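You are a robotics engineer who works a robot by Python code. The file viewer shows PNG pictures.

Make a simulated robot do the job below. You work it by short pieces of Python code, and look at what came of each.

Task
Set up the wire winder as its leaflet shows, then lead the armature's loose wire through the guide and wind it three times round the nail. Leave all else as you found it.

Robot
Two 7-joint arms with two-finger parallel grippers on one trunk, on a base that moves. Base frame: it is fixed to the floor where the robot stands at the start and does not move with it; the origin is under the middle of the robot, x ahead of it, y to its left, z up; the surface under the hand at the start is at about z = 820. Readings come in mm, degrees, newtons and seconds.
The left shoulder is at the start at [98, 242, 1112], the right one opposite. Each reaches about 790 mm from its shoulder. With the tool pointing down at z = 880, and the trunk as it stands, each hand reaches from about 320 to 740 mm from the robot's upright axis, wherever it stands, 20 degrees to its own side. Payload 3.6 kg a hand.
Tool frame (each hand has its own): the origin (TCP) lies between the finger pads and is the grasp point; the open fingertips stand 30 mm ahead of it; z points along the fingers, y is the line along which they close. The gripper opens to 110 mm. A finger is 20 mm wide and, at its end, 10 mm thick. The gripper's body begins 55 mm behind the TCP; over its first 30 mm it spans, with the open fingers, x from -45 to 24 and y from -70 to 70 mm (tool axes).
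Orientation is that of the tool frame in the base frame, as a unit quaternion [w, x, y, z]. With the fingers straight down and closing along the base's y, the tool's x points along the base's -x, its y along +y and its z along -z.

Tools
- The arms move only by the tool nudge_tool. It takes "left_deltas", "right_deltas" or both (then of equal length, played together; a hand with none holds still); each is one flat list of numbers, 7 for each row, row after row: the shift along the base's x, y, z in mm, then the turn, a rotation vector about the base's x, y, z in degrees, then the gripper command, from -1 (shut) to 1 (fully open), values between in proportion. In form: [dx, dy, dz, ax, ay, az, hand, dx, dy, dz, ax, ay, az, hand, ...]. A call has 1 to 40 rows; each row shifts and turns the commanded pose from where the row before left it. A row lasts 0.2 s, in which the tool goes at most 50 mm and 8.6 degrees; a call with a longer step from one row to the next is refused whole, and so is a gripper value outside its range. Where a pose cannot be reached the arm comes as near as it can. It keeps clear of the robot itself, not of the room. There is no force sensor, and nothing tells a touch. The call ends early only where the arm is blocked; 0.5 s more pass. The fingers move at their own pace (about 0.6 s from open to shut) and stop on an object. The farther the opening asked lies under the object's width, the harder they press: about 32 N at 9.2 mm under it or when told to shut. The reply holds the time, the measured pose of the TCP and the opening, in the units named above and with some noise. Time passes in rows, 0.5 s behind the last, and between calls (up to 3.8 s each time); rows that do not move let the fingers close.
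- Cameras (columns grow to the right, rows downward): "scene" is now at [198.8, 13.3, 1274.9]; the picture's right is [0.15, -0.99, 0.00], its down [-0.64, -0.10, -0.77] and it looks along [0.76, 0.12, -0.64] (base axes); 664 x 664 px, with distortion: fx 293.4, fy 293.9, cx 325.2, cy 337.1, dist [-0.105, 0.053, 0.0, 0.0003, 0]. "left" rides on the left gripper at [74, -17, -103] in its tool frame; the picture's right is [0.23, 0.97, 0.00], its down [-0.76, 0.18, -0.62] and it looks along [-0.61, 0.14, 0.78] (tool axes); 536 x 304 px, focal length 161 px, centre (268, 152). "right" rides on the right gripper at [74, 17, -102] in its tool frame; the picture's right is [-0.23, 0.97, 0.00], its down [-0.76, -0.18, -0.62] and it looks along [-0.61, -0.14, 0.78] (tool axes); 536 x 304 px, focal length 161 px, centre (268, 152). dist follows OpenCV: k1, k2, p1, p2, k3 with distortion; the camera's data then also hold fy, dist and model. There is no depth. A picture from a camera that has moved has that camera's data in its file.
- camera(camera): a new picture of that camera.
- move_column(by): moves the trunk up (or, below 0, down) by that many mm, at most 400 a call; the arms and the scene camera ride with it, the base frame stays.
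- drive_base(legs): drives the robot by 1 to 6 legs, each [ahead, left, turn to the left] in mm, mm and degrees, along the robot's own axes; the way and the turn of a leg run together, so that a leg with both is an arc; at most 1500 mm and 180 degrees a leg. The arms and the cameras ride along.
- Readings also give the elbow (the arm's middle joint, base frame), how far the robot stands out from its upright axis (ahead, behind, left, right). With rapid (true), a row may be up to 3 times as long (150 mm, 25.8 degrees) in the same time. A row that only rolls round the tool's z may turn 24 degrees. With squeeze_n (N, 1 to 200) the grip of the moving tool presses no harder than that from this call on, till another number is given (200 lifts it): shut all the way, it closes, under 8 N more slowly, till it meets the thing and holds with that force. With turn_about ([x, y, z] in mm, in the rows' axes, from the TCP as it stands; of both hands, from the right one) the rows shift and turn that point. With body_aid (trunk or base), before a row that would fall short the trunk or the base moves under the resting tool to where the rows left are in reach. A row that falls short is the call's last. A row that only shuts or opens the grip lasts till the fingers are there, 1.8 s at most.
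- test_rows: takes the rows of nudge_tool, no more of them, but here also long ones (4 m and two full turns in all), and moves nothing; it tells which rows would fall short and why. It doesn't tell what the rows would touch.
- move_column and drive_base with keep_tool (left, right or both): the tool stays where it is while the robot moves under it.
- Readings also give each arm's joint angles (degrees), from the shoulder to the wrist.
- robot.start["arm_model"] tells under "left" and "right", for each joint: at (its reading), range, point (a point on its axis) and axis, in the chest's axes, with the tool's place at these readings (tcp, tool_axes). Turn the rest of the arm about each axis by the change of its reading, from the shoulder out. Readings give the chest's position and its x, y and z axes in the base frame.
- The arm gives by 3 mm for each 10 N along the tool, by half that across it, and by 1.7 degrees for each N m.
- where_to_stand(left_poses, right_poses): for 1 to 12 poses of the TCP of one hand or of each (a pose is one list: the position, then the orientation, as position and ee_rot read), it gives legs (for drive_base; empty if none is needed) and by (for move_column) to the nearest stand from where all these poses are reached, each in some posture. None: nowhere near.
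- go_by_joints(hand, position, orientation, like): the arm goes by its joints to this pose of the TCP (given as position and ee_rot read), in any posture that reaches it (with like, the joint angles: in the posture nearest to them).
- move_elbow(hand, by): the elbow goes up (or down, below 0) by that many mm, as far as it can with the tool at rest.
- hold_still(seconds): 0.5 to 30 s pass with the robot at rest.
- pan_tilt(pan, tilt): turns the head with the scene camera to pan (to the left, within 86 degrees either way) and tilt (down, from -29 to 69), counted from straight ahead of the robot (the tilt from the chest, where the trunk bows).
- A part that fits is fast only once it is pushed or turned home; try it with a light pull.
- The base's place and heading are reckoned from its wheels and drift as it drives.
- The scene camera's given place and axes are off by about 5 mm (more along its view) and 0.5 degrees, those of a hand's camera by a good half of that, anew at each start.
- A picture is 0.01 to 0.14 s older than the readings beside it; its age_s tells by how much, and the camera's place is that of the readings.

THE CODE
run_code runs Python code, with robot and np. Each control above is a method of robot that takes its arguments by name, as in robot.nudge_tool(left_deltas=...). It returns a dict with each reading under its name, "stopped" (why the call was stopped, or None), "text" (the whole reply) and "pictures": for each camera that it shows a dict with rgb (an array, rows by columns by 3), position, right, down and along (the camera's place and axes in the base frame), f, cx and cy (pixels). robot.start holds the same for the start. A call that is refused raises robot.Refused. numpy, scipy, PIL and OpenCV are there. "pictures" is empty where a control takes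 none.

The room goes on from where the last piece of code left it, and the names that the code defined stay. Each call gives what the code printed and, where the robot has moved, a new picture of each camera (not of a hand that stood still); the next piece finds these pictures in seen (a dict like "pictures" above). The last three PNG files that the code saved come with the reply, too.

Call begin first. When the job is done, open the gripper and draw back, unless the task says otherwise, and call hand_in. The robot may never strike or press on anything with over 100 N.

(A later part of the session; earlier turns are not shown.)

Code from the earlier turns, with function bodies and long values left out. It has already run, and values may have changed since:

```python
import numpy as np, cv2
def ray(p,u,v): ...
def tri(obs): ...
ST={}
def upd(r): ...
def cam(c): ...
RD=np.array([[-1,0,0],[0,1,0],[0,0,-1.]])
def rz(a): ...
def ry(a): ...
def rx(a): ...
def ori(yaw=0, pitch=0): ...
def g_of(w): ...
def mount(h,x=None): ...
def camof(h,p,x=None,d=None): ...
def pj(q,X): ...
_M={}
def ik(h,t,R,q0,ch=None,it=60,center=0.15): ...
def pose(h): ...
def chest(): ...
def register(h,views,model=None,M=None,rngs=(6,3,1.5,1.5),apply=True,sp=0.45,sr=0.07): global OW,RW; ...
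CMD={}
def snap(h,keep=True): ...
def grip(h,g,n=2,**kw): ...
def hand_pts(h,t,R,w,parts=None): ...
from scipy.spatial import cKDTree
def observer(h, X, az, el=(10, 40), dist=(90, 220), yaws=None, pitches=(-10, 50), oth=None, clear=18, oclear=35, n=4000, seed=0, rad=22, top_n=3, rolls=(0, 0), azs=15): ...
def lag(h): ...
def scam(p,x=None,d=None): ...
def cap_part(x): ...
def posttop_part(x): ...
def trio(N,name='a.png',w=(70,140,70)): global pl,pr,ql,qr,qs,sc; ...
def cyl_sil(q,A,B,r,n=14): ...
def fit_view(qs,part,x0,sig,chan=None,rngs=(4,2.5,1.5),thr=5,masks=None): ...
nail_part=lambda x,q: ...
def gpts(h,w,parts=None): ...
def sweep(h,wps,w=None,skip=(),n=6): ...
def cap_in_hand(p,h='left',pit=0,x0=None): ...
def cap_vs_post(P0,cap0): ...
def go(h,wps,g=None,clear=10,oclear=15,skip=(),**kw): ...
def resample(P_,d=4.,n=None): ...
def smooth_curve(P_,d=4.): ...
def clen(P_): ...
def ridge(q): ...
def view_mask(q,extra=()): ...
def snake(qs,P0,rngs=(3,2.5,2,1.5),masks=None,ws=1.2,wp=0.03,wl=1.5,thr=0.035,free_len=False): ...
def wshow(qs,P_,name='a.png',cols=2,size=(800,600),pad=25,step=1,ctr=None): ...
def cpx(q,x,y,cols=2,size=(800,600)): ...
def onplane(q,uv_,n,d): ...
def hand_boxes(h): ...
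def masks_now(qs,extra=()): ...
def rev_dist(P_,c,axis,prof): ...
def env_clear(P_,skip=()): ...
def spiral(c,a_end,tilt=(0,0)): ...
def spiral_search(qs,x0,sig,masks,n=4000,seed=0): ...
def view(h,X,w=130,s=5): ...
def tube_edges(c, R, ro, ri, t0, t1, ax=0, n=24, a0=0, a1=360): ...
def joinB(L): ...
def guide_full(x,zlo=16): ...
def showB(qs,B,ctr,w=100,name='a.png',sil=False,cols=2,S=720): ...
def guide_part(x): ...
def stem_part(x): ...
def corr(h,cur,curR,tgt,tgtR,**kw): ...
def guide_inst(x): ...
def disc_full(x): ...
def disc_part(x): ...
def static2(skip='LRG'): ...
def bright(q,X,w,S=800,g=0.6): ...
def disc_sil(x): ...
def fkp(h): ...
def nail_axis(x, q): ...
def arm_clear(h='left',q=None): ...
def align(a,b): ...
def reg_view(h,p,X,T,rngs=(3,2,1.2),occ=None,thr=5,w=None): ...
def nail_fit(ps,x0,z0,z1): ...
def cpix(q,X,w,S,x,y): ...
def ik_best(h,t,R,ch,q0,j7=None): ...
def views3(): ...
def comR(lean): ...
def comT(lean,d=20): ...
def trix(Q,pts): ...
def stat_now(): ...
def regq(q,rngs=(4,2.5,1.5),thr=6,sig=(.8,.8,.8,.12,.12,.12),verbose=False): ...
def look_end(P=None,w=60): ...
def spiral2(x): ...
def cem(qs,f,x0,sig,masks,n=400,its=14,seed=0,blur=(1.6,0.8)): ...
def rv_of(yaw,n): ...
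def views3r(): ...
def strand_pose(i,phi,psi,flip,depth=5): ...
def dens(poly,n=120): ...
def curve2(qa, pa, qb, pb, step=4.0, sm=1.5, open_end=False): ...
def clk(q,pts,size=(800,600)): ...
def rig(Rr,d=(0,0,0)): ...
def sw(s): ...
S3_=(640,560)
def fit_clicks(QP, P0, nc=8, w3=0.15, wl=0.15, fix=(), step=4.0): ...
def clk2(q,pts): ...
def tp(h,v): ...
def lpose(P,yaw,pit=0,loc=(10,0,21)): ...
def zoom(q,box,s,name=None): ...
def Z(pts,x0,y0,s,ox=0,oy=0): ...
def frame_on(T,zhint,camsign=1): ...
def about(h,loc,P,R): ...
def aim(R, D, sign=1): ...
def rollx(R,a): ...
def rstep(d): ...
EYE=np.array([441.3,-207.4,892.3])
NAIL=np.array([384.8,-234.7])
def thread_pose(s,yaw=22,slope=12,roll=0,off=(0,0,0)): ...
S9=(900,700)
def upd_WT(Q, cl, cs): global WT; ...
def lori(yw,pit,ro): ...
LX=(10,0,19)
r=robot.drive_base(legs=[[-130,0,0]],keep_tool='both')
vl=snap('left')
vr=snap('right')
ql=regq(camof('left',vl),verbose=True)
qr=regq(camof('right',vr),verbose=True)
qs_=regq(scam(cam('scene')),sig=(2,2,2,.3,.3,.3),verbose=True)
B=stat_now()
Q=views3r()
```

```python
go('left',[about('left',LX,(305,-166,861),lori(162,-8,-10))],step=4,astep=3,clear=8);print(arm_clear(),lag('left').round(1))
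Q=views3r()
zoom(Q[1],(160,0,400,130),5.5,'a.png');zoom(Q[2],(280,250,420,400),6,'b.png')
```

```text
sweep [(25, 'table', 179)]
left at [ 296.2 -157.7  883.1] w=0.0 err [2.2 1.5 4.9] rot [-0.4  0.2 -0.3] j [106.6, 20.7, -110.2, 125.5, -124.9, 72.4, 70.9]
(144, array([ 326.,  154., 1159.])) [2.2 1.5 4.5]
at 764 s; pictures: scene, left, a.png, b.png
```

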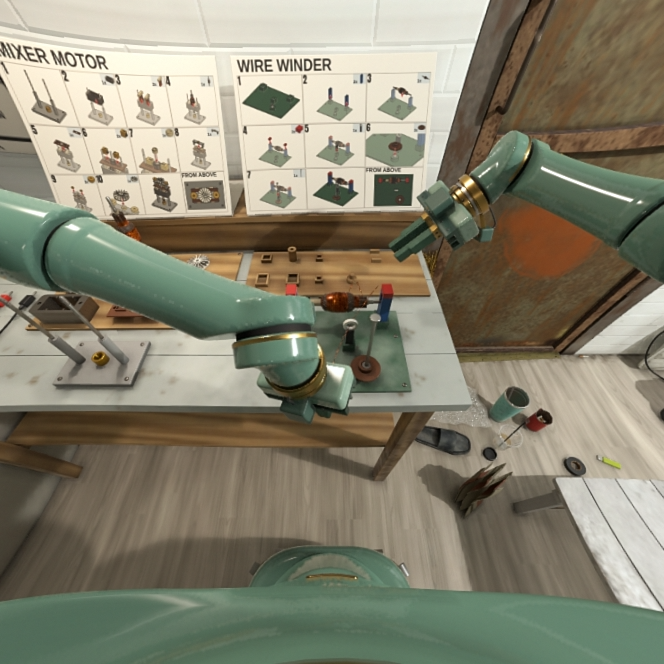

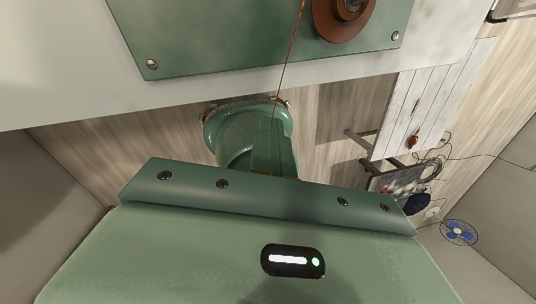

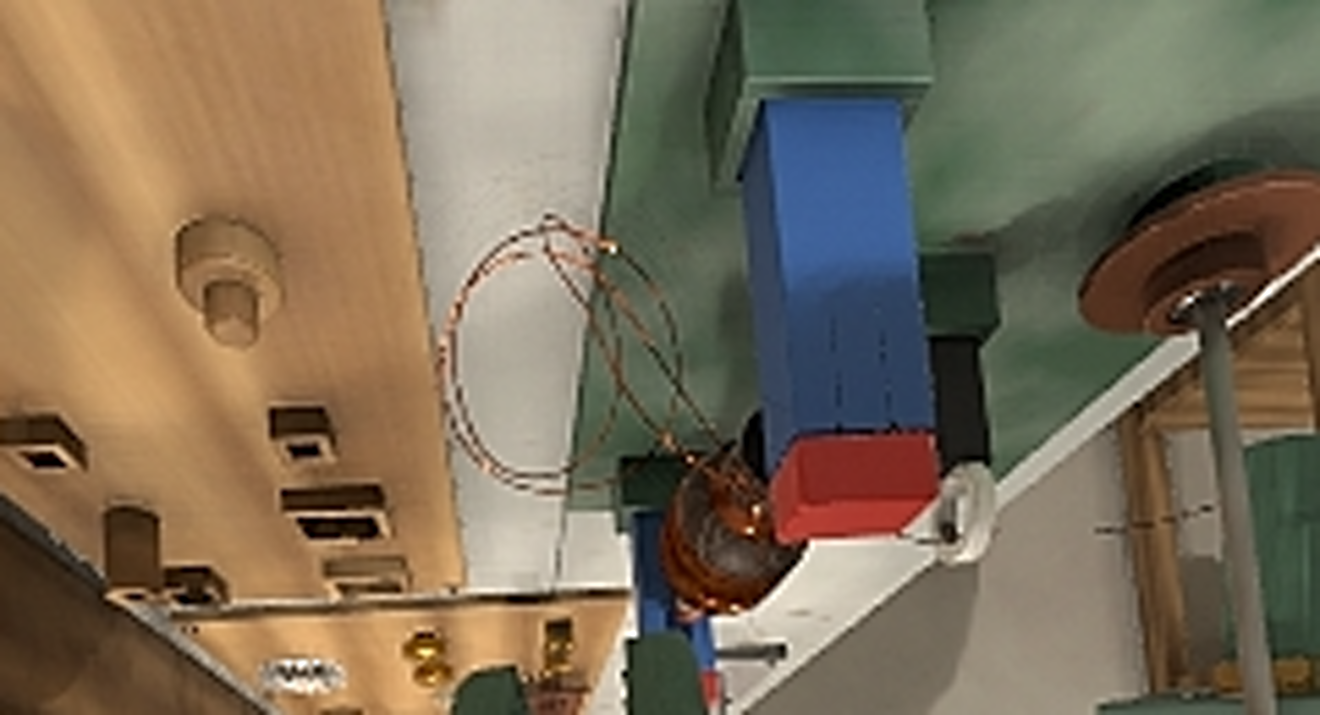

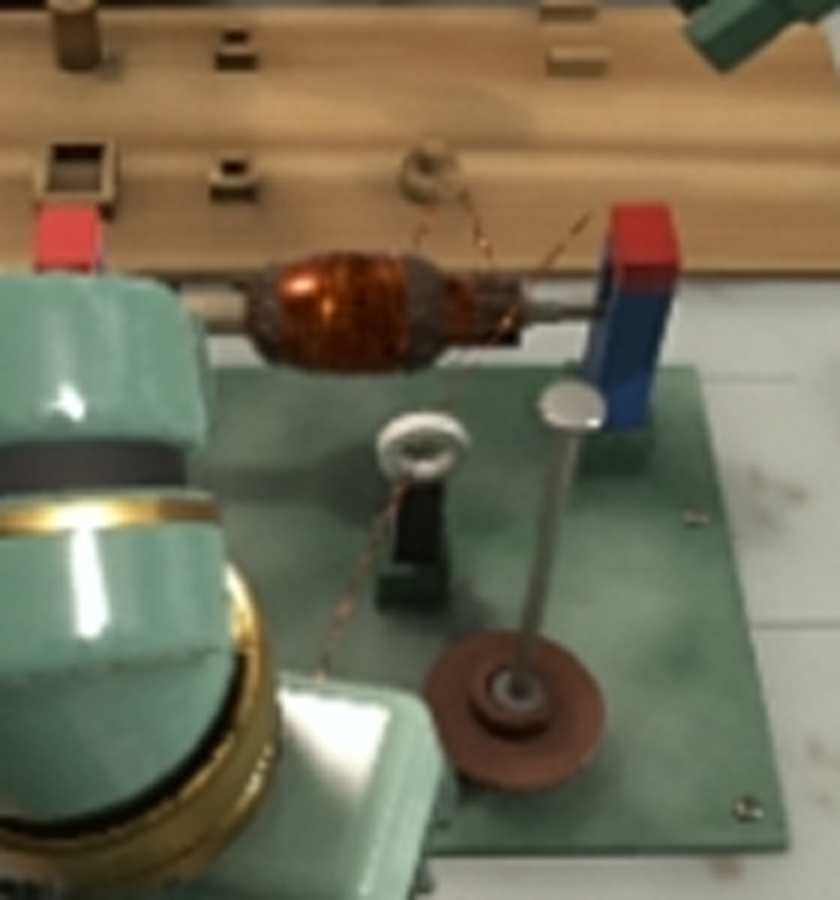

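```python
QA=Q
o1=observer('right',(480,-230,885),110,el=(25,50),dist=(110,170),rad=55,pitches=(-10,60),rolls=(-45,45),n=30000,clear=25,top_n=4,azs=15)
o2=observer('right',(480,-230,885),60,el=(20,45),dist=(110,170),rad=55,pitches=(-10,60),rolls=(-45,45),n=30000,clear=25,top_n=4,azs=15)
print(ST['right_joint angles'])
```

```text
1.95 [ 424. -329.  903.] [-180.   27.   -6.] [ 90. 102.] env 27 postR oth 121 [ 102.   29. -104.   79.  -98.  110.   12.]
1.87 [ 433. -343.  897.] [-172.   -5.    5.] [88. 96.] env 29 nailh oth 110 [ 109.   36. -110.  107. -122.   90.   36.]
1.8 [ 440. -332.  920.] [-174.   23.    0.] [103.  93.] env 38 postR oth 115 [ 107.   25. -108.   78. -103.  113.    6.]
1.79 [ 466. -343.  900.] [-157.   -2.    4.] [103. 100.] env 33 postR oth 125 [ 108.   33. -108.   96. -117.   91.   12.]
1.63 [ 390. -257.  956.] [-247.   57.    1.] [120.  77.] env 26 ring oth 52 [ 85.  44. -82.  97. -69.  77.  83.]
[96.1, 28.7, -87.8, 52.1, -73.0, 93.1, 62.2]
at 764 s; pictures: none, as the robot has not moved
```

```python
R=rz(-174)@ry(-20)@RD
go('right',[((500,-335,985),rz(-205)@ry(-35)@RD),((445,-335,928),R)],step=20)
qb=regq(camof('right',snap('right')))
zoom(qb,(0,0,280,200),4.8,'a.png')
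```

```text
sweep [(35, 'postR', 180), (33, 'postR', 121)]
right at [ 447.7 -338.2  926.9] w=15.9 err [ 2.7 -3.2 -1.1] rot [0.1 0.1 0.2] j [109.4, 26.4, -109.9, 79.7, -101.0, 109.9, 6.8]
at 767 s; pictures: scene, right, a.png
```

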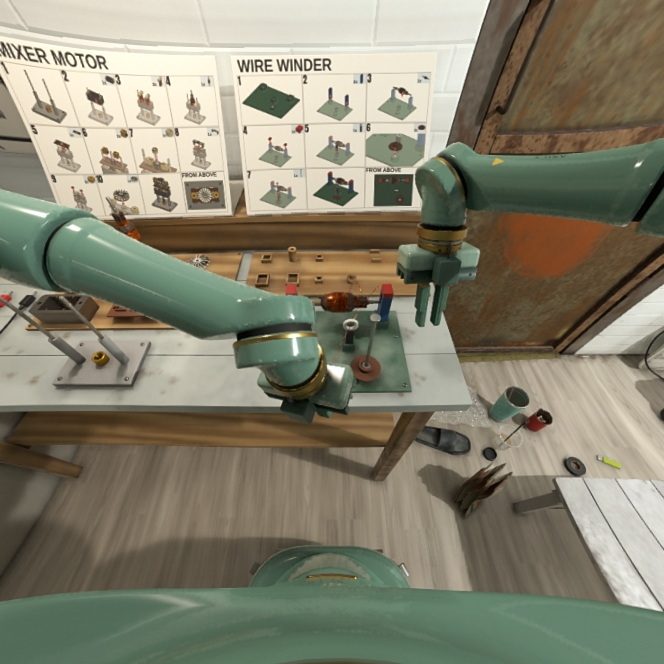

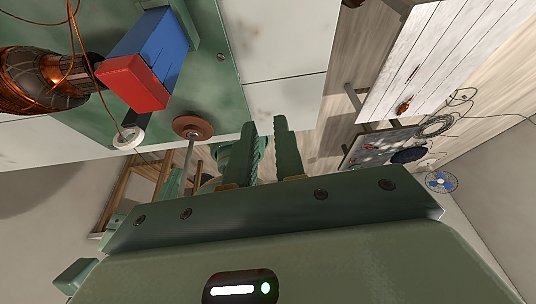

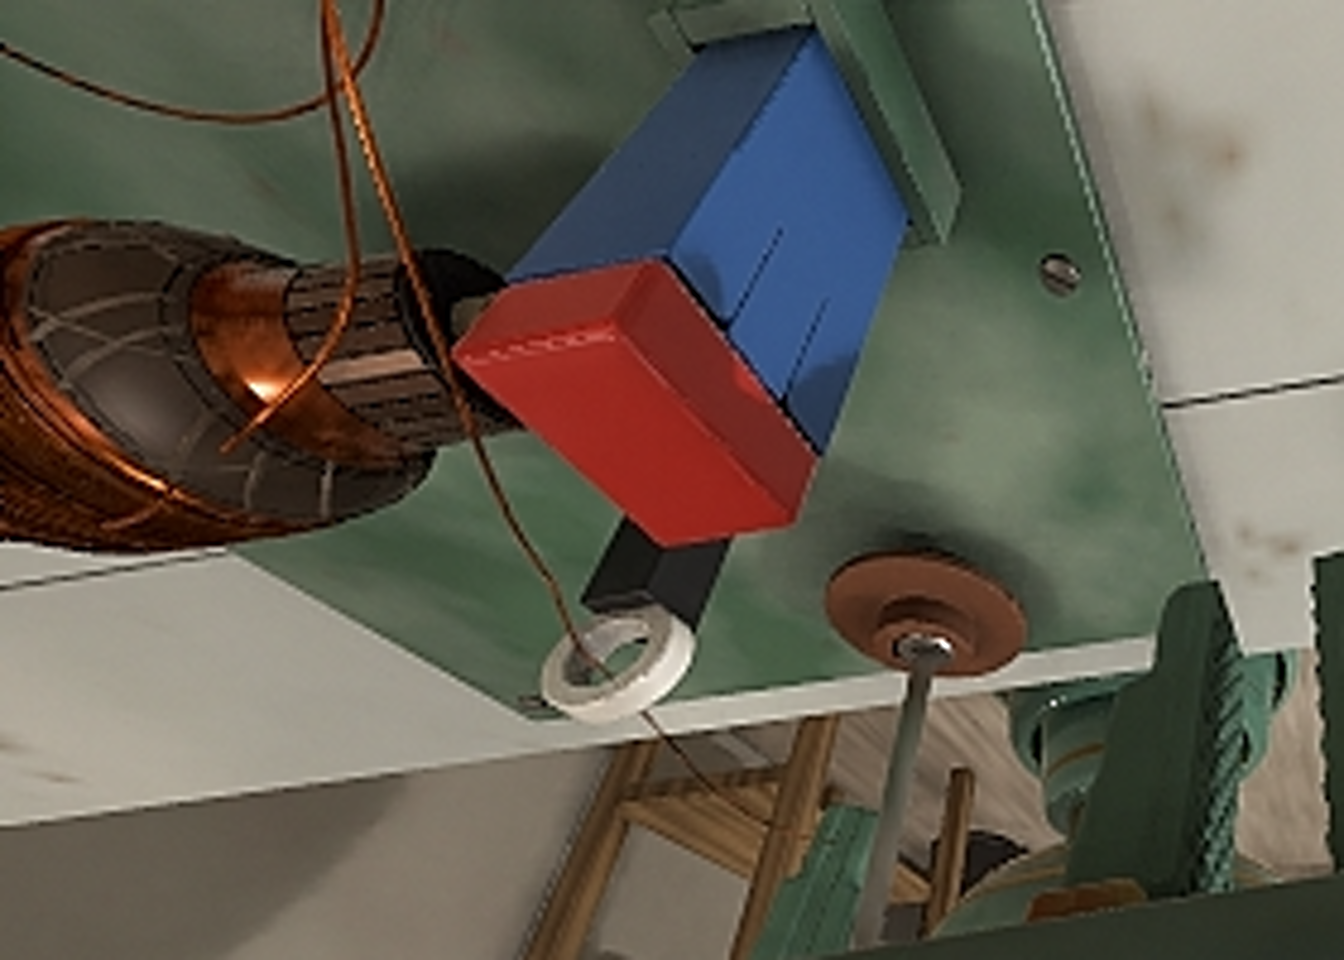

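```python
cb=Z([(335,20),(365,130),(410,260),(450,370),(490,475),(520,540),(550,580),(575,640),(610,680),(645,715),(700,775),(760,825)],0,0,4.8)
ca=Z([(548,225),(548,255),(590,320),(625,390),(665,440),(700,465),(910,537),(950,542),(1100,530),(1150,522),(1215,507)],160,0,5.5)
cs=Z([(588,212),(548,262),(515,315),(470,355),(445,400),(400,490),(360,570),(325,670)],280,250,6)
P0=resample(np.array([(545,-265,850),(520,-252,880),(500,-243,898),(470,-225,900),(441,-209,897),(380,-190,884),tp('left',LX)+[2,1,4]]),4)
W1=fit_clicks([(qb,cb),(QA[1],ca),(QA[2],cs)],P0,nc=12,fix=[(11,P0[-1],1.)],w3=0.08)
print(W1[::3].round(1))
wshow([qb,QA[1],QA[2]],W1,cols=3,size=S3_)
```

```text
rms 0.36 len 302.0
[[ 555.3 -279.   864.9]
 [ 551.5 -274.7  875.3]
 [ 546.  -271.4  885.3]
 [ 538.6 -268.5  894.2]
 [ 529.7 -265.1  901.4]
 [ 519.8 -260.6  906. ]
 [ 509.5 -254.8  908.1]
 [ 499.5 -248.5  908.5]
 [ 489.6 -241.8  907.8]
 [ 479.9 -235.   906.5]
 [ 470.2 -228.2  905.1]
 [ 460.5 -221.5  903.6]
 [ 450.5 -215.2  901.5]
 [ 440.4 -209.5  898.8]
 [ 430.2 -204.1  896. ]
 [ 419.8 -198.6  893.7]
 [ 409.2 -193.5  891.9]
 [ 398.3 -188.8  890.6]
 [ 387.1 -184.7  889.5]
 [ 375.9 -181.   888.3]
 [ 364.6 -177.5  886.6]
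 [ 353.3 -174.3  884.5]
 [ 342.  -171.4  881.9]
 [ 330.9 -168.9  878.4]
 [ 320.2 -166.8  873.6]
 [ 310.1 -165.3  867.4]]
at 767 s; pictures: a.png
```

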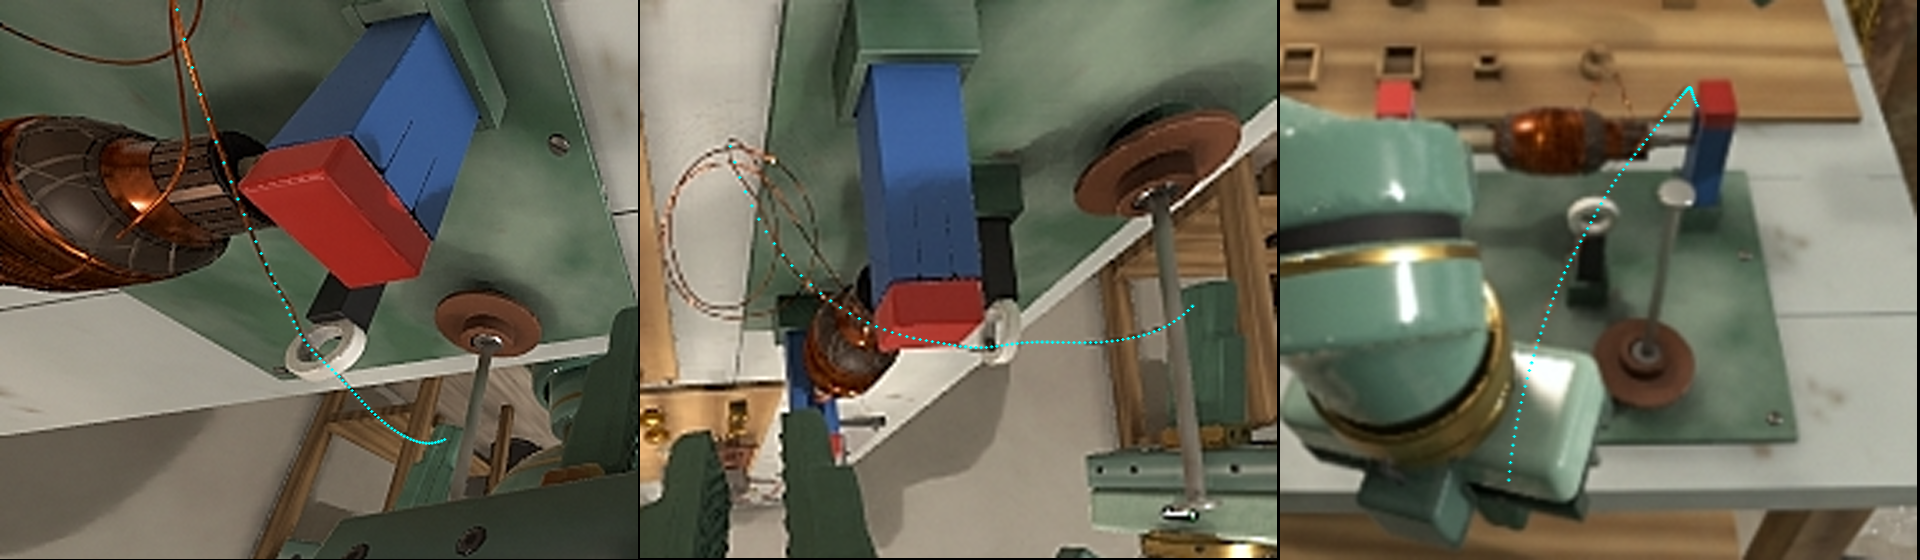

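```python
go('left',[about('left',LX,(302,-170,849),lori(164,-14,-6)),about('left',LX,(280,-165,842),lori(165,-16,0))],step=4,astep=3,clear=8);print(arm_clear(),lag('left').round(1))
Q=views3r()
zoom(Q[1],(0,0,280,200),4.8,'a.png');zoom(Q[2],(280,250,420,400),6,'b.png')
```

```text
sweep [(19, 'table', 122), (22, 'table', 127)]
left at [ 268.8 -161.5  858.9] w=0.0 err [ 3.2 -0.3  1.4] rot [-0.2  0.1 -0.2] j [108.2, 8.1, -116.4, 130.1, -141.9, 84.8, 89.3]
(178, array([ 336.,   87., 1165.])) [ 2.6 -0.4  2.1]
at 769 s; pictures: scene, left, a.png, b.png
```

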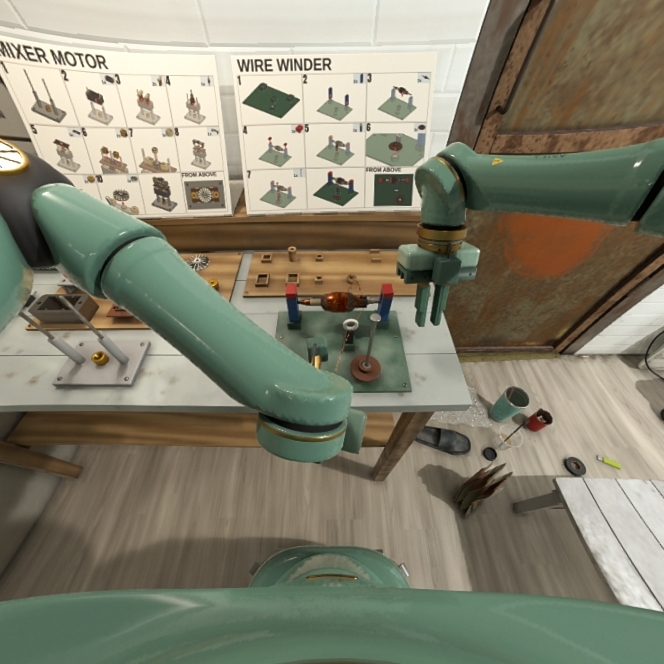

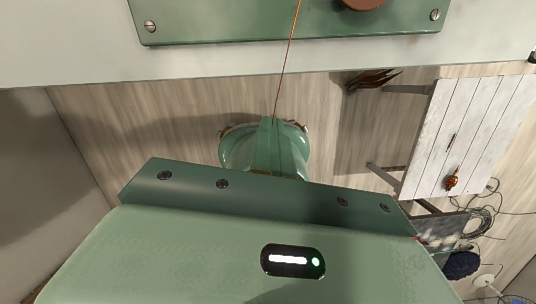

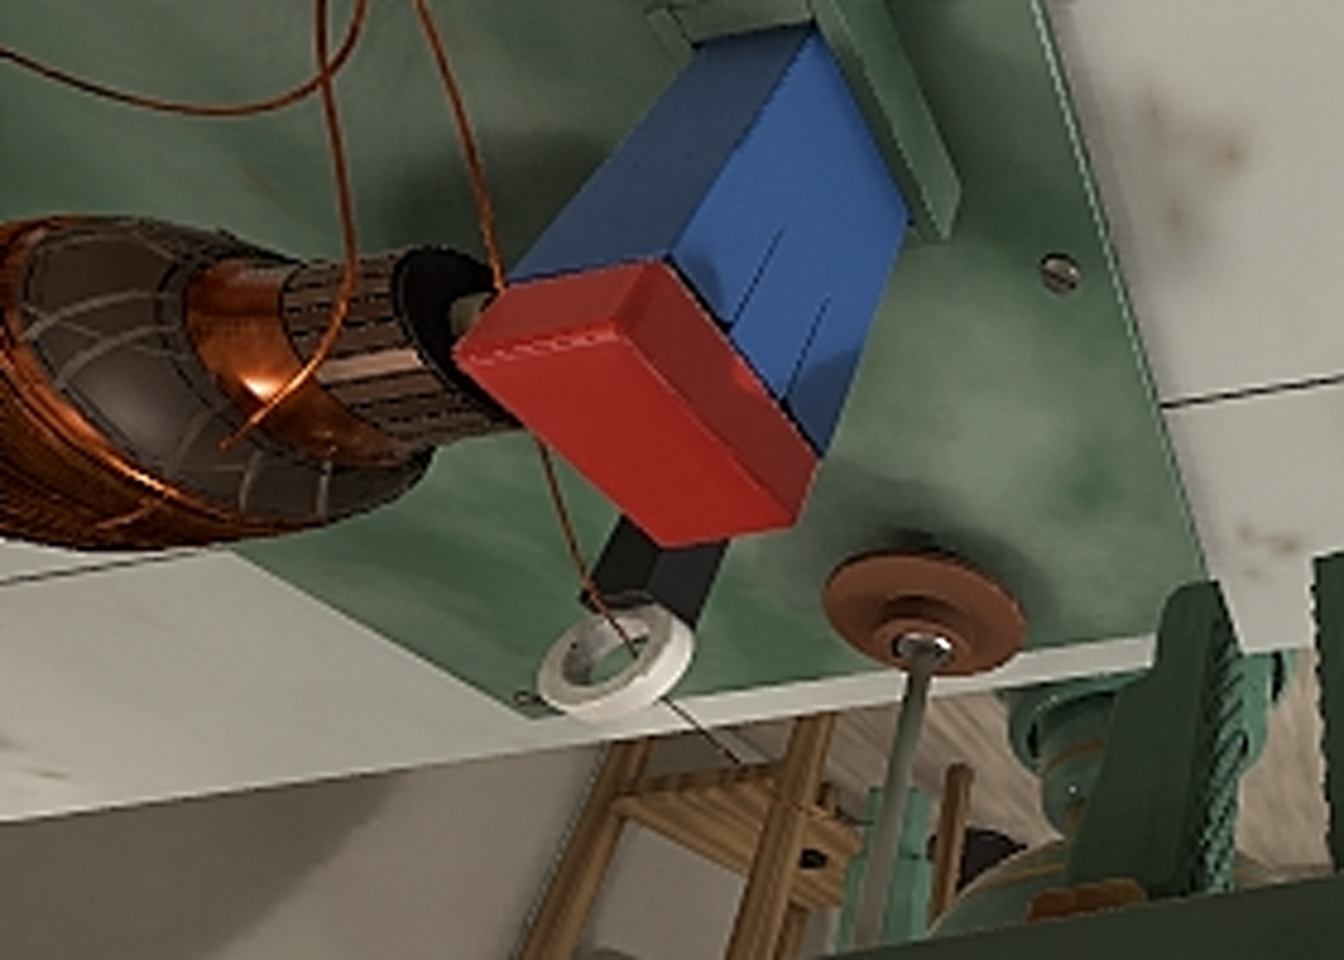

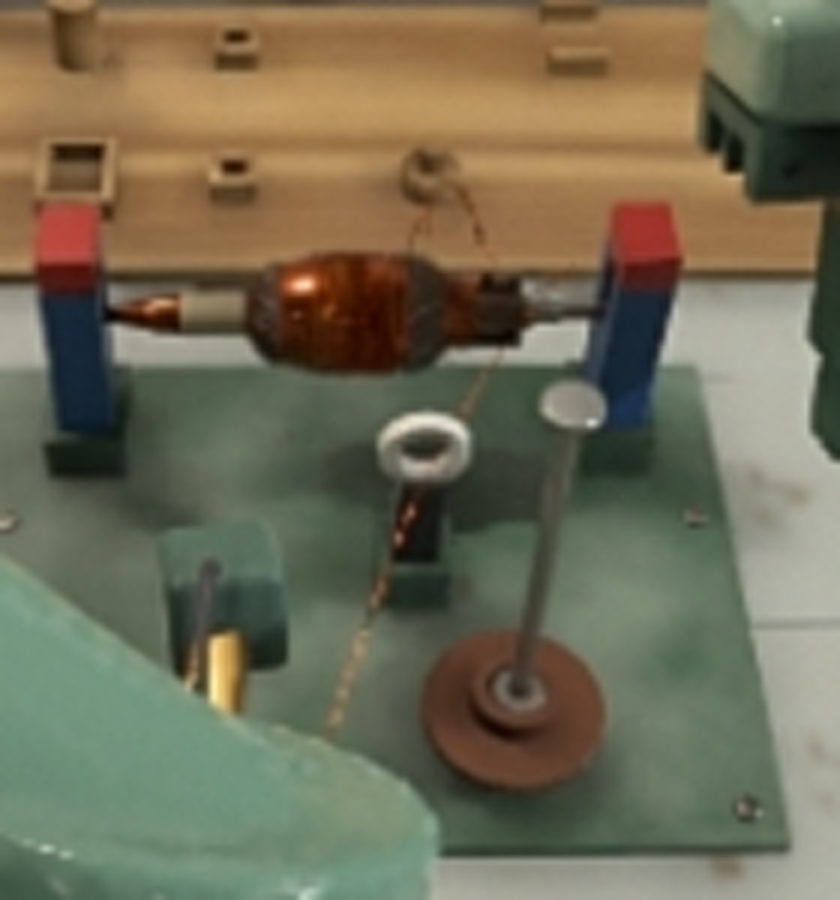

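```python
RC=3.4
def wind_pose(th,L,z,side,pit=0,lead=4,zt=20):
    # th: heading of the tail (deg); L: level distance from the nail's tangent point to the pad's inner edge
    a=np.radians(th);P=np.r_[NAIL+RC*np.array([np.sin(a),-np.cos(a)])+L*np.array([np.cos(a),np.sin(a)]),z]
    if side=='in': R=ori(th+lead,pit);loc=(10,0,zt)
    else: R=ori(th+lead-180,-pit);loc=(-10,0,zt)
    return P-R@np.array(loc,float),R
def chk(poses,q=None,w=0,lab=None):
    q=np.array(ST['left_joint angles'] if q is None else q,float)
    for k,(t,R) in enumerate(poses):
        q,err,mar,elb=ik('left',t,R,q);ec=env_clear(hand_pts('left',t,R,w))
        print(lab[k] if lab is not None else k,t.round(),q.round(),round(err,1),round(mar),round(ec[0]),ec[1],arm_clear('left',q)[0])
    return q
print(_M['left'][5])
ths=[197,215,235,250];q=chk([wind_pose(t,115,903,'in',8) for t in ths],lab=ths)
q[6]-=180;ths=list(range(210,461,25));q=chk([wind_pose(t,60,921,'out') for t in ths],q,lab=ths)
q[6]-=180;ths=list(range(50,271,25));q=chk([wind_pose(t,60,921,'in') for t in ths],q,lab=ths)
```

```text
[[ -66.  170.]
 [ -23.  147.]
 [-147.  147.]
 [   2.  144.]
 [-164.  164.]
 [-164.  164.]
 [-172.  172.]]
197 [ 267. -268.  924.] [ 105.   -3.  -98.  102. -108.   91.   97.] 0.0 20 28 nailh 216
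215 [ 283. -302.  924.] [ 104.   -7.  -97.   94. -109.   91.  112.] 0.0 16 28 nailh 233
235 [ 312. -333.  924.] [ 102.  -12.  -96.   83. -112.   92.  126.] 0.0 11 27 nailh 248
250 [ 340. -348.  924.] [ 101.  -14.  -95.   75. -115.   93.  136.] 0.0 9 27 nailh 257
210 [ 323. -267.  941.] [ 111.   -4. -101.   94. -109.   93.  -77.] 0.0 19 26 nailh 241
235 [ 342. -290.  941.] [ 110.   -9. -100.   85. -109.   95.  -57.] 0.0 14 26 nailh 255
260 [ 370. -303.  941.] [ 108.  -11. -100.   76. -109.   97.  -39.] 0.0 12 27 nailh 263
285 [ 400. -303.  941.] [ 107.  -13. -100.   68. -110.   98.  -21.] 0.0 10 27 nailh 265
310 [ 428. -290.  941.] [ 107.  -12. -100.   63. -110.   99.   -2.] 0.0 11 26 nailh 260
335 [ 447. -267.  941.] [ 107.   -9. -101.   63. -110.   99.   20.] 0.0 14 27 nailh 245
360 [ 455. -237.  941.] [ 108.   -3. -102.   68. -109.   98.   45.] 0.0 20 9 ring 225
385 [ 449. -208.  941.] [ 108.    3. -102.   76. -109.   97.   72.] 0.0 26 6 ring 205
410 [ 432. -183.  941.] [ 109.    8. -102.   86. -110.   96.  101.] 0.0 31 6 ring 188
435 [ 406. -168.  941.] [ 108.   13.  -99.   95. -114.   98.  130.] 0.0 36 27 nailh 171
460 [ 375. -165.  941.] [  98.   15.  -88.  102. -129.  111.  155.] 0.0 17 27 nailh 130
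50 [ 432. -183.  941.] [ 109.    8. -101.   86. -111.   97.  -79.] 0.0 31 6 ring 186
75 [ 406. -168.  941.] [ 110.   12. -102.   95. -111.   95.  -49.] 0.0 35 29 ring 180
100 [ 375. -165.  941.] [ 111.   14. -102.  102. -111.   94.  -17.] 0.0 37 39 nailh 180
125 [ 347. -176.  941.] [ 111.   12. -102.  106. -111.   93.   14.] 0.0 35 37 nailh 186
150 [ 326. -197.  941.] [ 111.    8. -102.  107. -110.   93.   44.] 0.0 31 38 nailh 199
175 [ 315. -226.  941.] [ 111.    3. -101.  104. -110.   92.   71.] 0.0 26 40 nailh 216
200 [ 318. -256.  941.] [ 111.   -2. -100.   98. -109.   93.   95.] 0.0 21 38 nailh 233
225 [ 333. -282.  941.] [ 109.   -7.  -99.   89. -110.   96.  115.] 0.0 16 37 nailh 246
250 [ 358. -300.  941.] [ 107.  -10.  -98.   79. -113.   99.  133.] 0.0 13 39 nailh 253
at 769 s; pictures: none, as the robot has not moved
```

```python
orb=[wind_pose(t,115,903,'in',8) for t in (197,215,235)]+[wind_pose(t,65,921,'out') for t in range(220,460,20)]+[wind_pose(t,65,921,'in') for t in range(60,260,20)]
o1=observer('right',(385,-235,900),90,el=(-5,20),dist=(110,200),rad=30,pitches=(0,95),rolls=(-90,90),n=40000,clear=20,oclear=30,top_n=6,azs=50,oth=orb)
print(ST['right_joint angles'])
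```

```text
[109.5, 26.4, -109.9, 79.8, -101.0, 110.0, 6.9]
at 769 s; pictures: none, as the robot has not moved
```

```python
o1=observer('right',(385,-235,900),90,el=(0,30),dist=(170,300),rad=30,pitches=(0,95),rolls=(-90,90),n=30000,clear=20,oclear=25,top_n=8,azs=60,oth=orb)
```

```text
1.43 [ 381. -447.  839.] [-156.    2.  -39.] [47. 65.] env 23 table oth 62 [ 81.  61. -90.  91. -85.  87. -30.]
1.35 [ 368. -463.  931.] [-151.   56.  -49.] [54. 55.] env 78 table oth 33 [ 103.   39. -125.   64.  -90.  152.  -48.]
1.35 [ 595. -346.  917.] [-256.   55.  -32.] [504. 150.] env 33 postR oth 65 [ 75.  40. -68.  67. -72.  56.  79.]
1.33 [ 513. -396.  947.] [-281.   63.  -24.] [471.  85.] env 52 postR oth 35 [ 74.  65. -76. 103. -73.  25. 121.]
1.28 [ 554. -400.  979.] [-205.   68.  -87.] [484.  60.] env 71 postR oth 60 [ 63.  51. -58.  75. -36.  58.  48.]
1.27 [ 279. -455.  943.] [-225.   62.   18.] [ 35. 180.] env 92 table oth 34 [  99.   60. -107.   97.  -87.  132.   21.]
1.25 [ 189. -381.  918.] [-207.   51.  -41.] [51. 74.] env 107 table oth 38 [ 67.  91. -87. 136. -59.  59.  41.]
1.22 [ 346. -464.  893.] [-180.   30.  -17.] [ 51. 140.] env 50 table oth 42 [  96.   60. -100.   98.  -98.  109.    4.]
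at 769 s; pictures: none, as the robot has not moved
```

```python
Robs=rz(-183)@ry(-28)@rx(-18)@RD;tobs=np.array([352,-472,892.])
print(min(cKDTree(hand_pts('right',tobs,Robs,16)).query(hand_pts('left',t,R,30))[0].min() for t,R in orb))
go('right',[((420,-420,930),None),(tobs,Robs)],step=25)
EC=np.array([438.5,-214.5,891]);P=tp('left',LX);Lr=np.linalg.norm(P+[2,0,2]-EC);print(Lr)
wps=[]
for th,z,pit in [(170,862,-8),(182,885,0),(194,898,6)]:
    h_=np.sqrt(Lr**2-(z-891)**2);wps.append(about('left',LX,np.r_[EC[:2]+h_*np.array([np.cos(np.radians(th)),np.sin(np.radians(th))]),z]-[2,0,2],ori(th+2,pit)))
go('left',wps,step=6,astep=3);print(lag('left').round(1))
Q=views3r()
NC=np.array([(385,-235,870),(385,-235,930),EYE,(340,-250,900)])
wshow(Q[1:],None,cols=2,size=S9,ctr=NC)
```

```text
48.88118044769806
sweep [(51, 'postR', 145), (45, 'table', 207)]
right at [ 352.6 -474.   890.6] w=15.9 err [ 0.6 -2.  -1.4] rot [-0.1 -0.2 -0.2] j [102.8, 61.6, -108.5, 97.7, -91.5, 101.7, 5.7]
170.7381035387239
sweep [(40, 'table', 211), (37, 'nailh', 172), (26, 'nailh', 138)]
left at [ 266.9 -258.4  918.1] w=0.0 err [ 3.6 -0.4  2.2] rot [-0.4 -0.  -0.3] j [102.8, -1.6, -97.4, 104.0, -113.3, 94.3, 92.5]
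[ 3.3 -0.2  1.7]
at 776 s; pictures: scene, right, left, a.png
```

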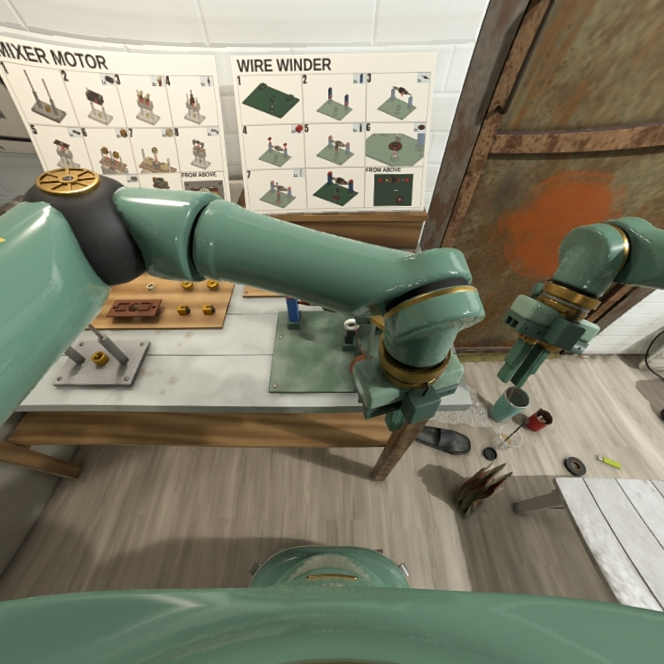

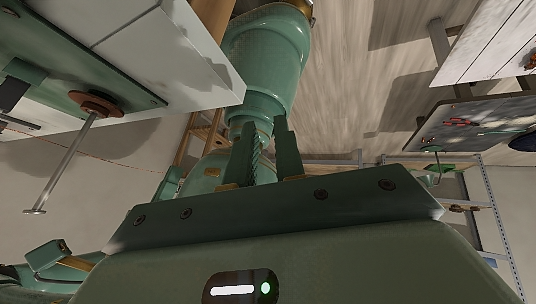

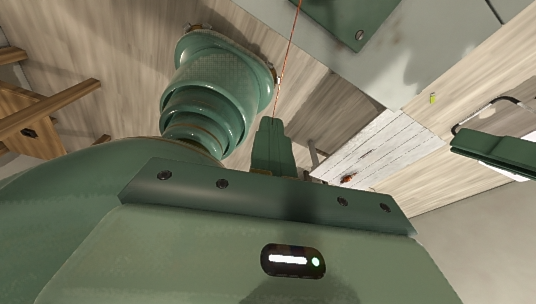

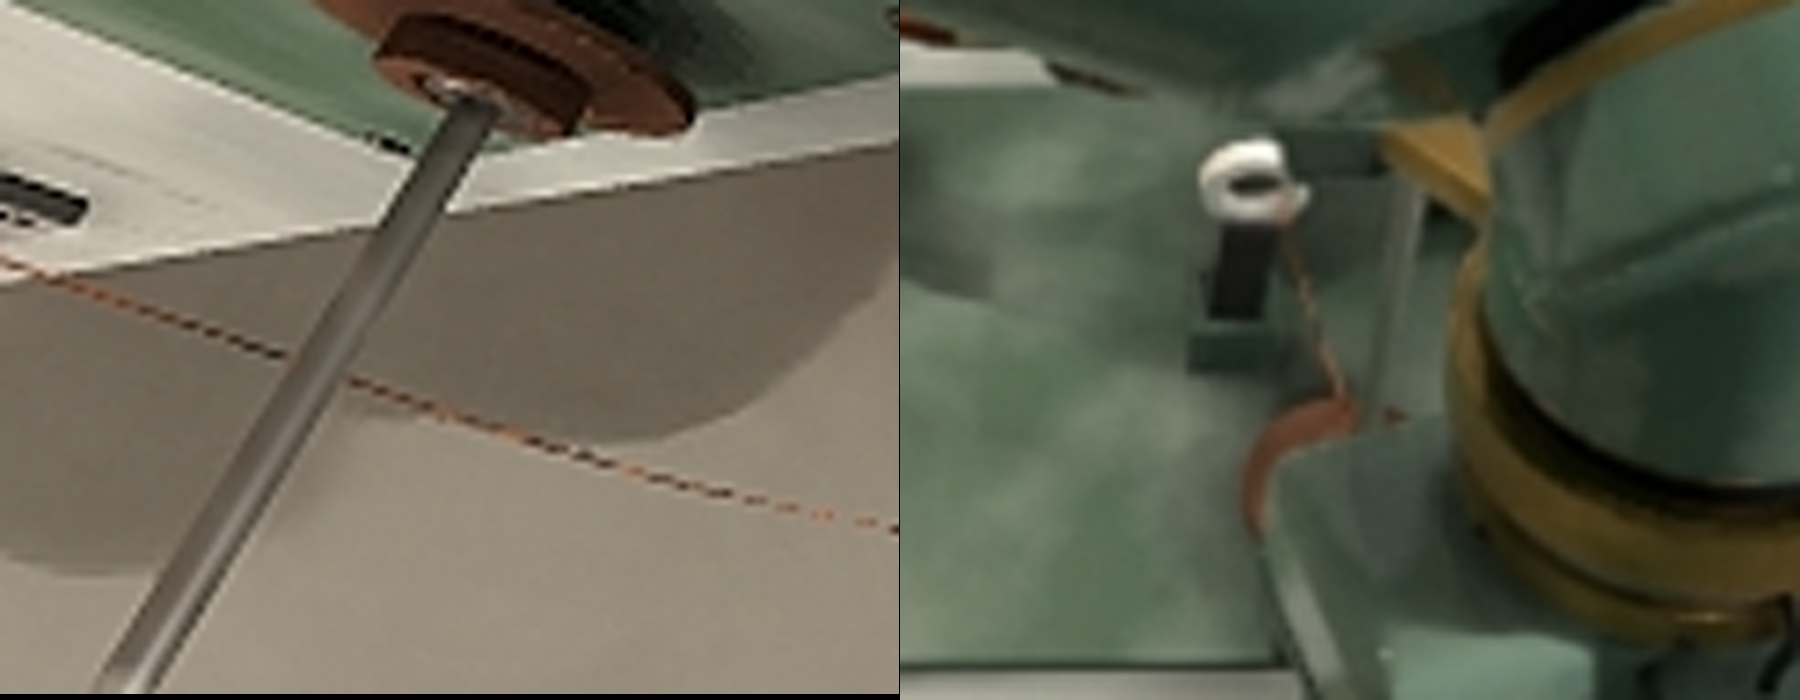

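```python
def wire_z(q,px):
    # height where a pixel ray passes nearest the nail axis
    o,d=ray(q,*px);s=((NAIL-o[:2])@d[:2])/(d[:2]@d[:2]);return (o+s*d)
print(wire_z(Q[1],cpx(Q[1],318,368,size=S9)).round(1))
c=tobs+Robs@mount('right')[0];Ro2=rz(-14)@Robs;to2=c+[-5,-14,0]-Ro2@mount('right')[0]
print(to2,min(cKDTree(hand_pts('right',to2,Ro2,16)).query(hand_pts('left',t,R,30))[0].min() for t,R in orb))
go('right',[(to2,Ro2)],step=25)
BL=np.array([3,0,2.]);wps=[]
for th,L,z in [(200,114,899),(212,113.5,900),(224,112.5,902),(236,111.5,905),(246,111,908)]:
    t,R=wind_pose(th,L,z,'in',6,lead=5,zt=19);wps.append((t-BL,R))
go('left',wps,step=8,astep=3);print(lag('left').round(1))
Q=views3r()
wshow(Q[1:],None,cols=2,size=S9,ctr=NC)
```

```text
[ 384.7 -234.7  903.9]
[ 362.9  -463.12  892.  ] 50.626037563614226
sweep [(42, 'table', 139)]
right at [ 362.6 -464.5  891.3] w=15.9 err [-0.3 -1.4 -0.7] rot [-0.   0.3 -0.2] j [99.9, 63.7, -104.7, 98.5, -87.7, 94.6, 20.3]
sweep [(27, 'nailh', 131), (29, 'nailh', 112), (30, 'nailh', 86), (30, 'nailh', 63), (32, 'nailh', 55)]
left at [ 334.  -343.2  928.7] w=0.0 err [ 3.1 -0.9  2.8] rot [-0.3 -0.5 -0.3] j [99.7, -14.1, -92.6, 77.4, -119.3, 97.9, 132.7]
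[ 3.  -1.   2.7]
at 781 s; pictures: scene, right, left, a.png
```

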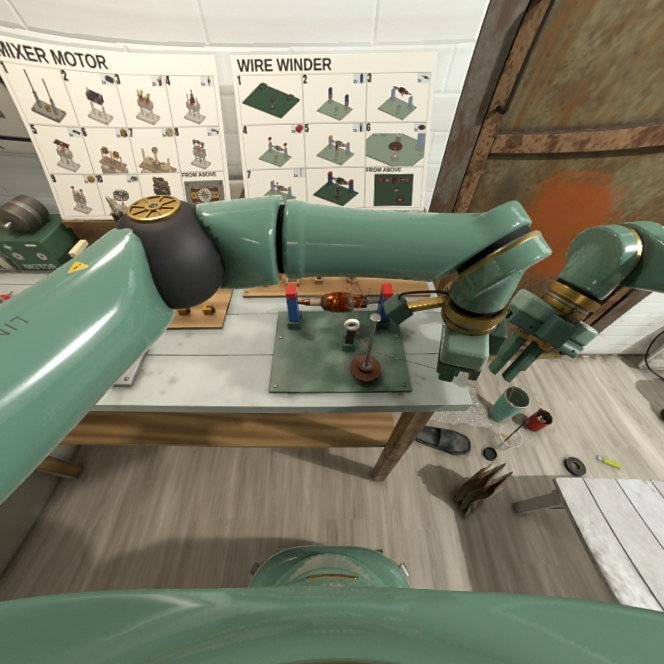

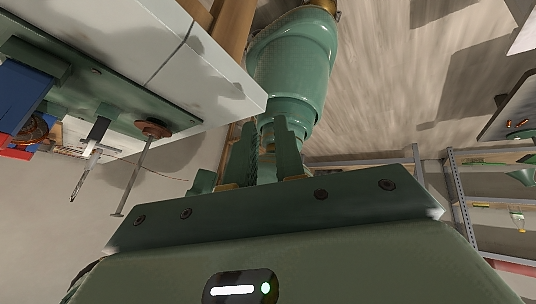

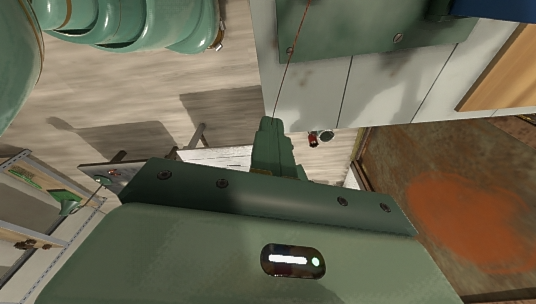

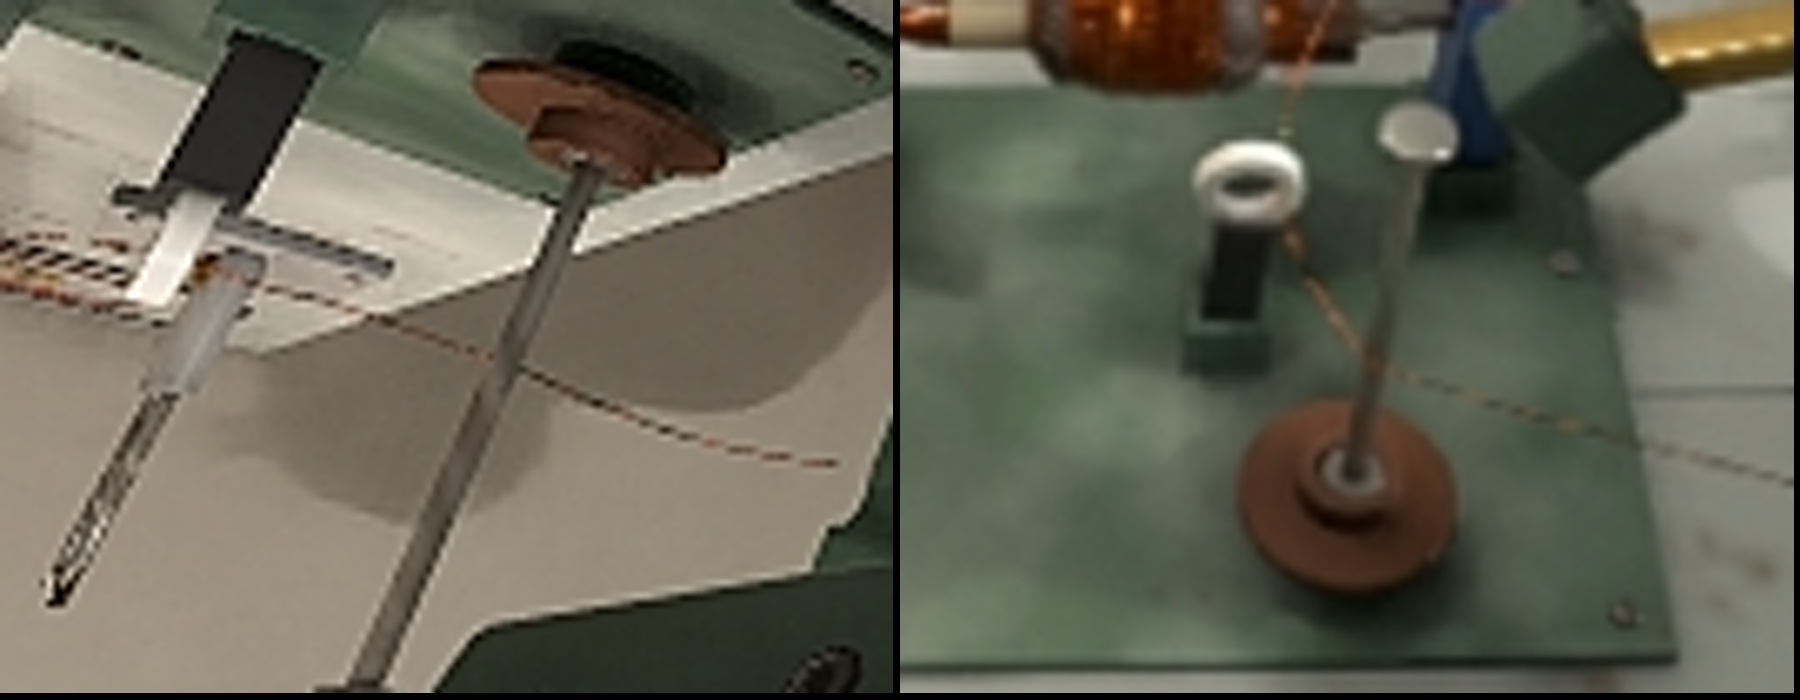

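```python
wps=[]
for th,L,z in [(256,110.5,903),(266,110,899),(276,109.5,899),(258,108,899)]:
    t,R=wind_pose(th,L,z,'in',4,lead=5 if th!=258 else 0,zt=19);wps.append((t-BL,R))
go('left',wps[:3],step=8,astep=3);print(lag('left').round(1))
qa=regq(camof('right',snap('right')))
go('left',wps[3:],step=8,astep=3)
grip('left',g_of(30),4)
t,R=CMD['left'];go('left',[(t+[0,0,30],R)],step=10)
Q=views3r()
wshow([qa]+Q[1:],None,cols=3,size=S3_,ctr=np.vstack([NC,(350,-360,900)]))
```

```text
sweep [(32, 'nailh', 43), (28, 'nailh', 39), (28, 'nailh', 38)]
left at [ 395.6 -352.1  919.1] w=0.0 err [4.1 0.4 2.4] rot [ 0.  -0.3 -0.2] j [98.4, -19.6, -92.9, 58.6, -122.0, 99.8, 148.8]
[4.3 0.4 2.4]
sweep [(26, 'nailh', 40)]
left at [ 358.8 -347.4  918.8] w=0.0 err [4.6 0.7 2.1] rot [-0.3 -0.6  0. ] j [99.4, -16.7, -94.2, 69.7, -119.7, 98.2, 134.7]
left width 29.9
sweep [(30, 'nailh', 42)]
left at [ 356.9 -348.1  951. ] w=29.9 err [ 2.7 -0.   4.3] rot [-0.3 -0.6  0. ] j [103.0, -16.4, -92.2, 70.5, -118.0, 100.9, 133.8]
at 789 s; pictures: scene, left, a.png
```

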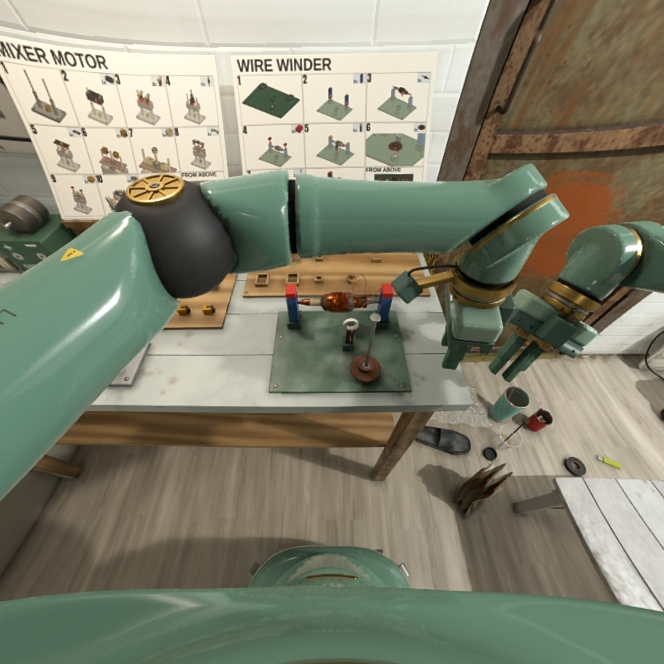

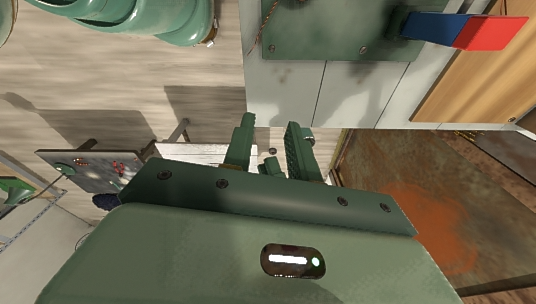

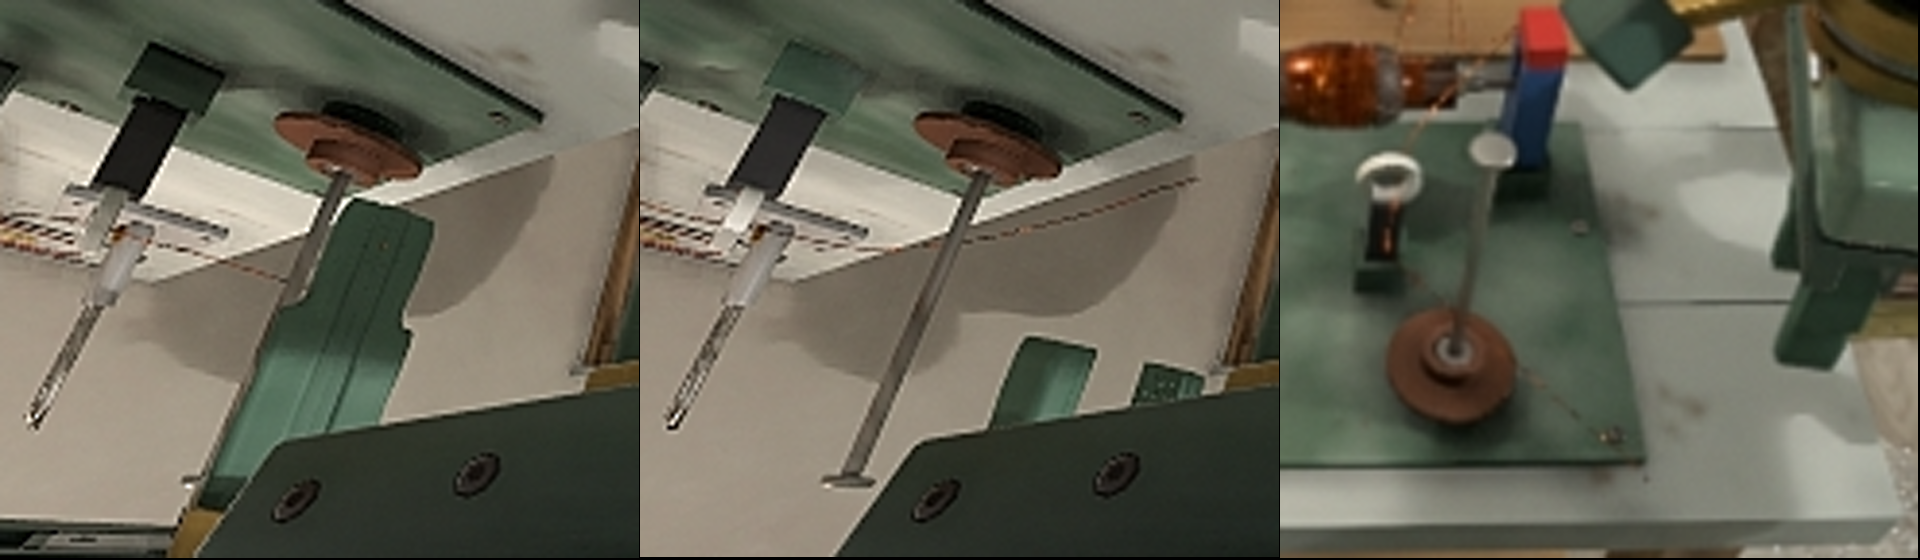

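```python
zoom(Q[0],(200,0,340,90),7,'b.png')
TIP,e=tri([(Q[1],*cpx(Q[1],1196,178,size=S3_)),(Q[2],*cpx(Q[2],1650,481,size=S3_))]);print(TIP.round(1),e,pj(Q[0],TIP[None]))
P0=resample(np.array([TIP,(385,-228,885),(420,-208,890),(441,-209,892),(470,-228,895)]),4)
QP=[clk2(Q[1],[(780,240),(840,248),(900,250),(960,243),(1050,222),(1130,198),(1195,178)]),clk2(Q[2],[(1420,130),(1395,205),(1387,245),(1410,275),(1450,305),(1530,370),(1580,415),(1650,480)])]
W1=fit_clicks(QP,P0,nc=10,fix=[(0,TIP,.5)],w3=0.06);print(W1[::3].round(1))
wshow(Q,W1,cols=3,size=S3_)
```

```text
[ 331.1 -308.4  841.9] [array([0.4, 0. ]), array([-0.2, -0.3])] [[247.05  55.72]]
rms 0.15 len 206.0
[[ 331.1 -308.4  841.8]
 [ 337.5 -299.6  847. ]
 [ 343.6 -290.7  852.5]
 [ 349.7 -281.8  858. ]
 [ 355.7 -272.8  863.4]
 [ 361.9 -263.8  868.5]
 [ 368.1 -254.6  873.4]
 [ 374.3 -245.3  878. ]
 [ 380.5 -235.7  882.1]
 [ 386.7 -226.   885.7]
 [ 393.5 -216.5  888.7]
 [ 402.1 -208.5  891.4]
 [ 413.4 -206.3  894.1]
 [ 424.9 -209.1  896.4]
 [ 436.3 -212.7  898.5]
 [ 447.6 -216.4  900.3]
 [ 458.8 -220.7  901.8]
 [ 469.6 -226.   903.1]]
at 789 s; pictures: b.png, a.png
```

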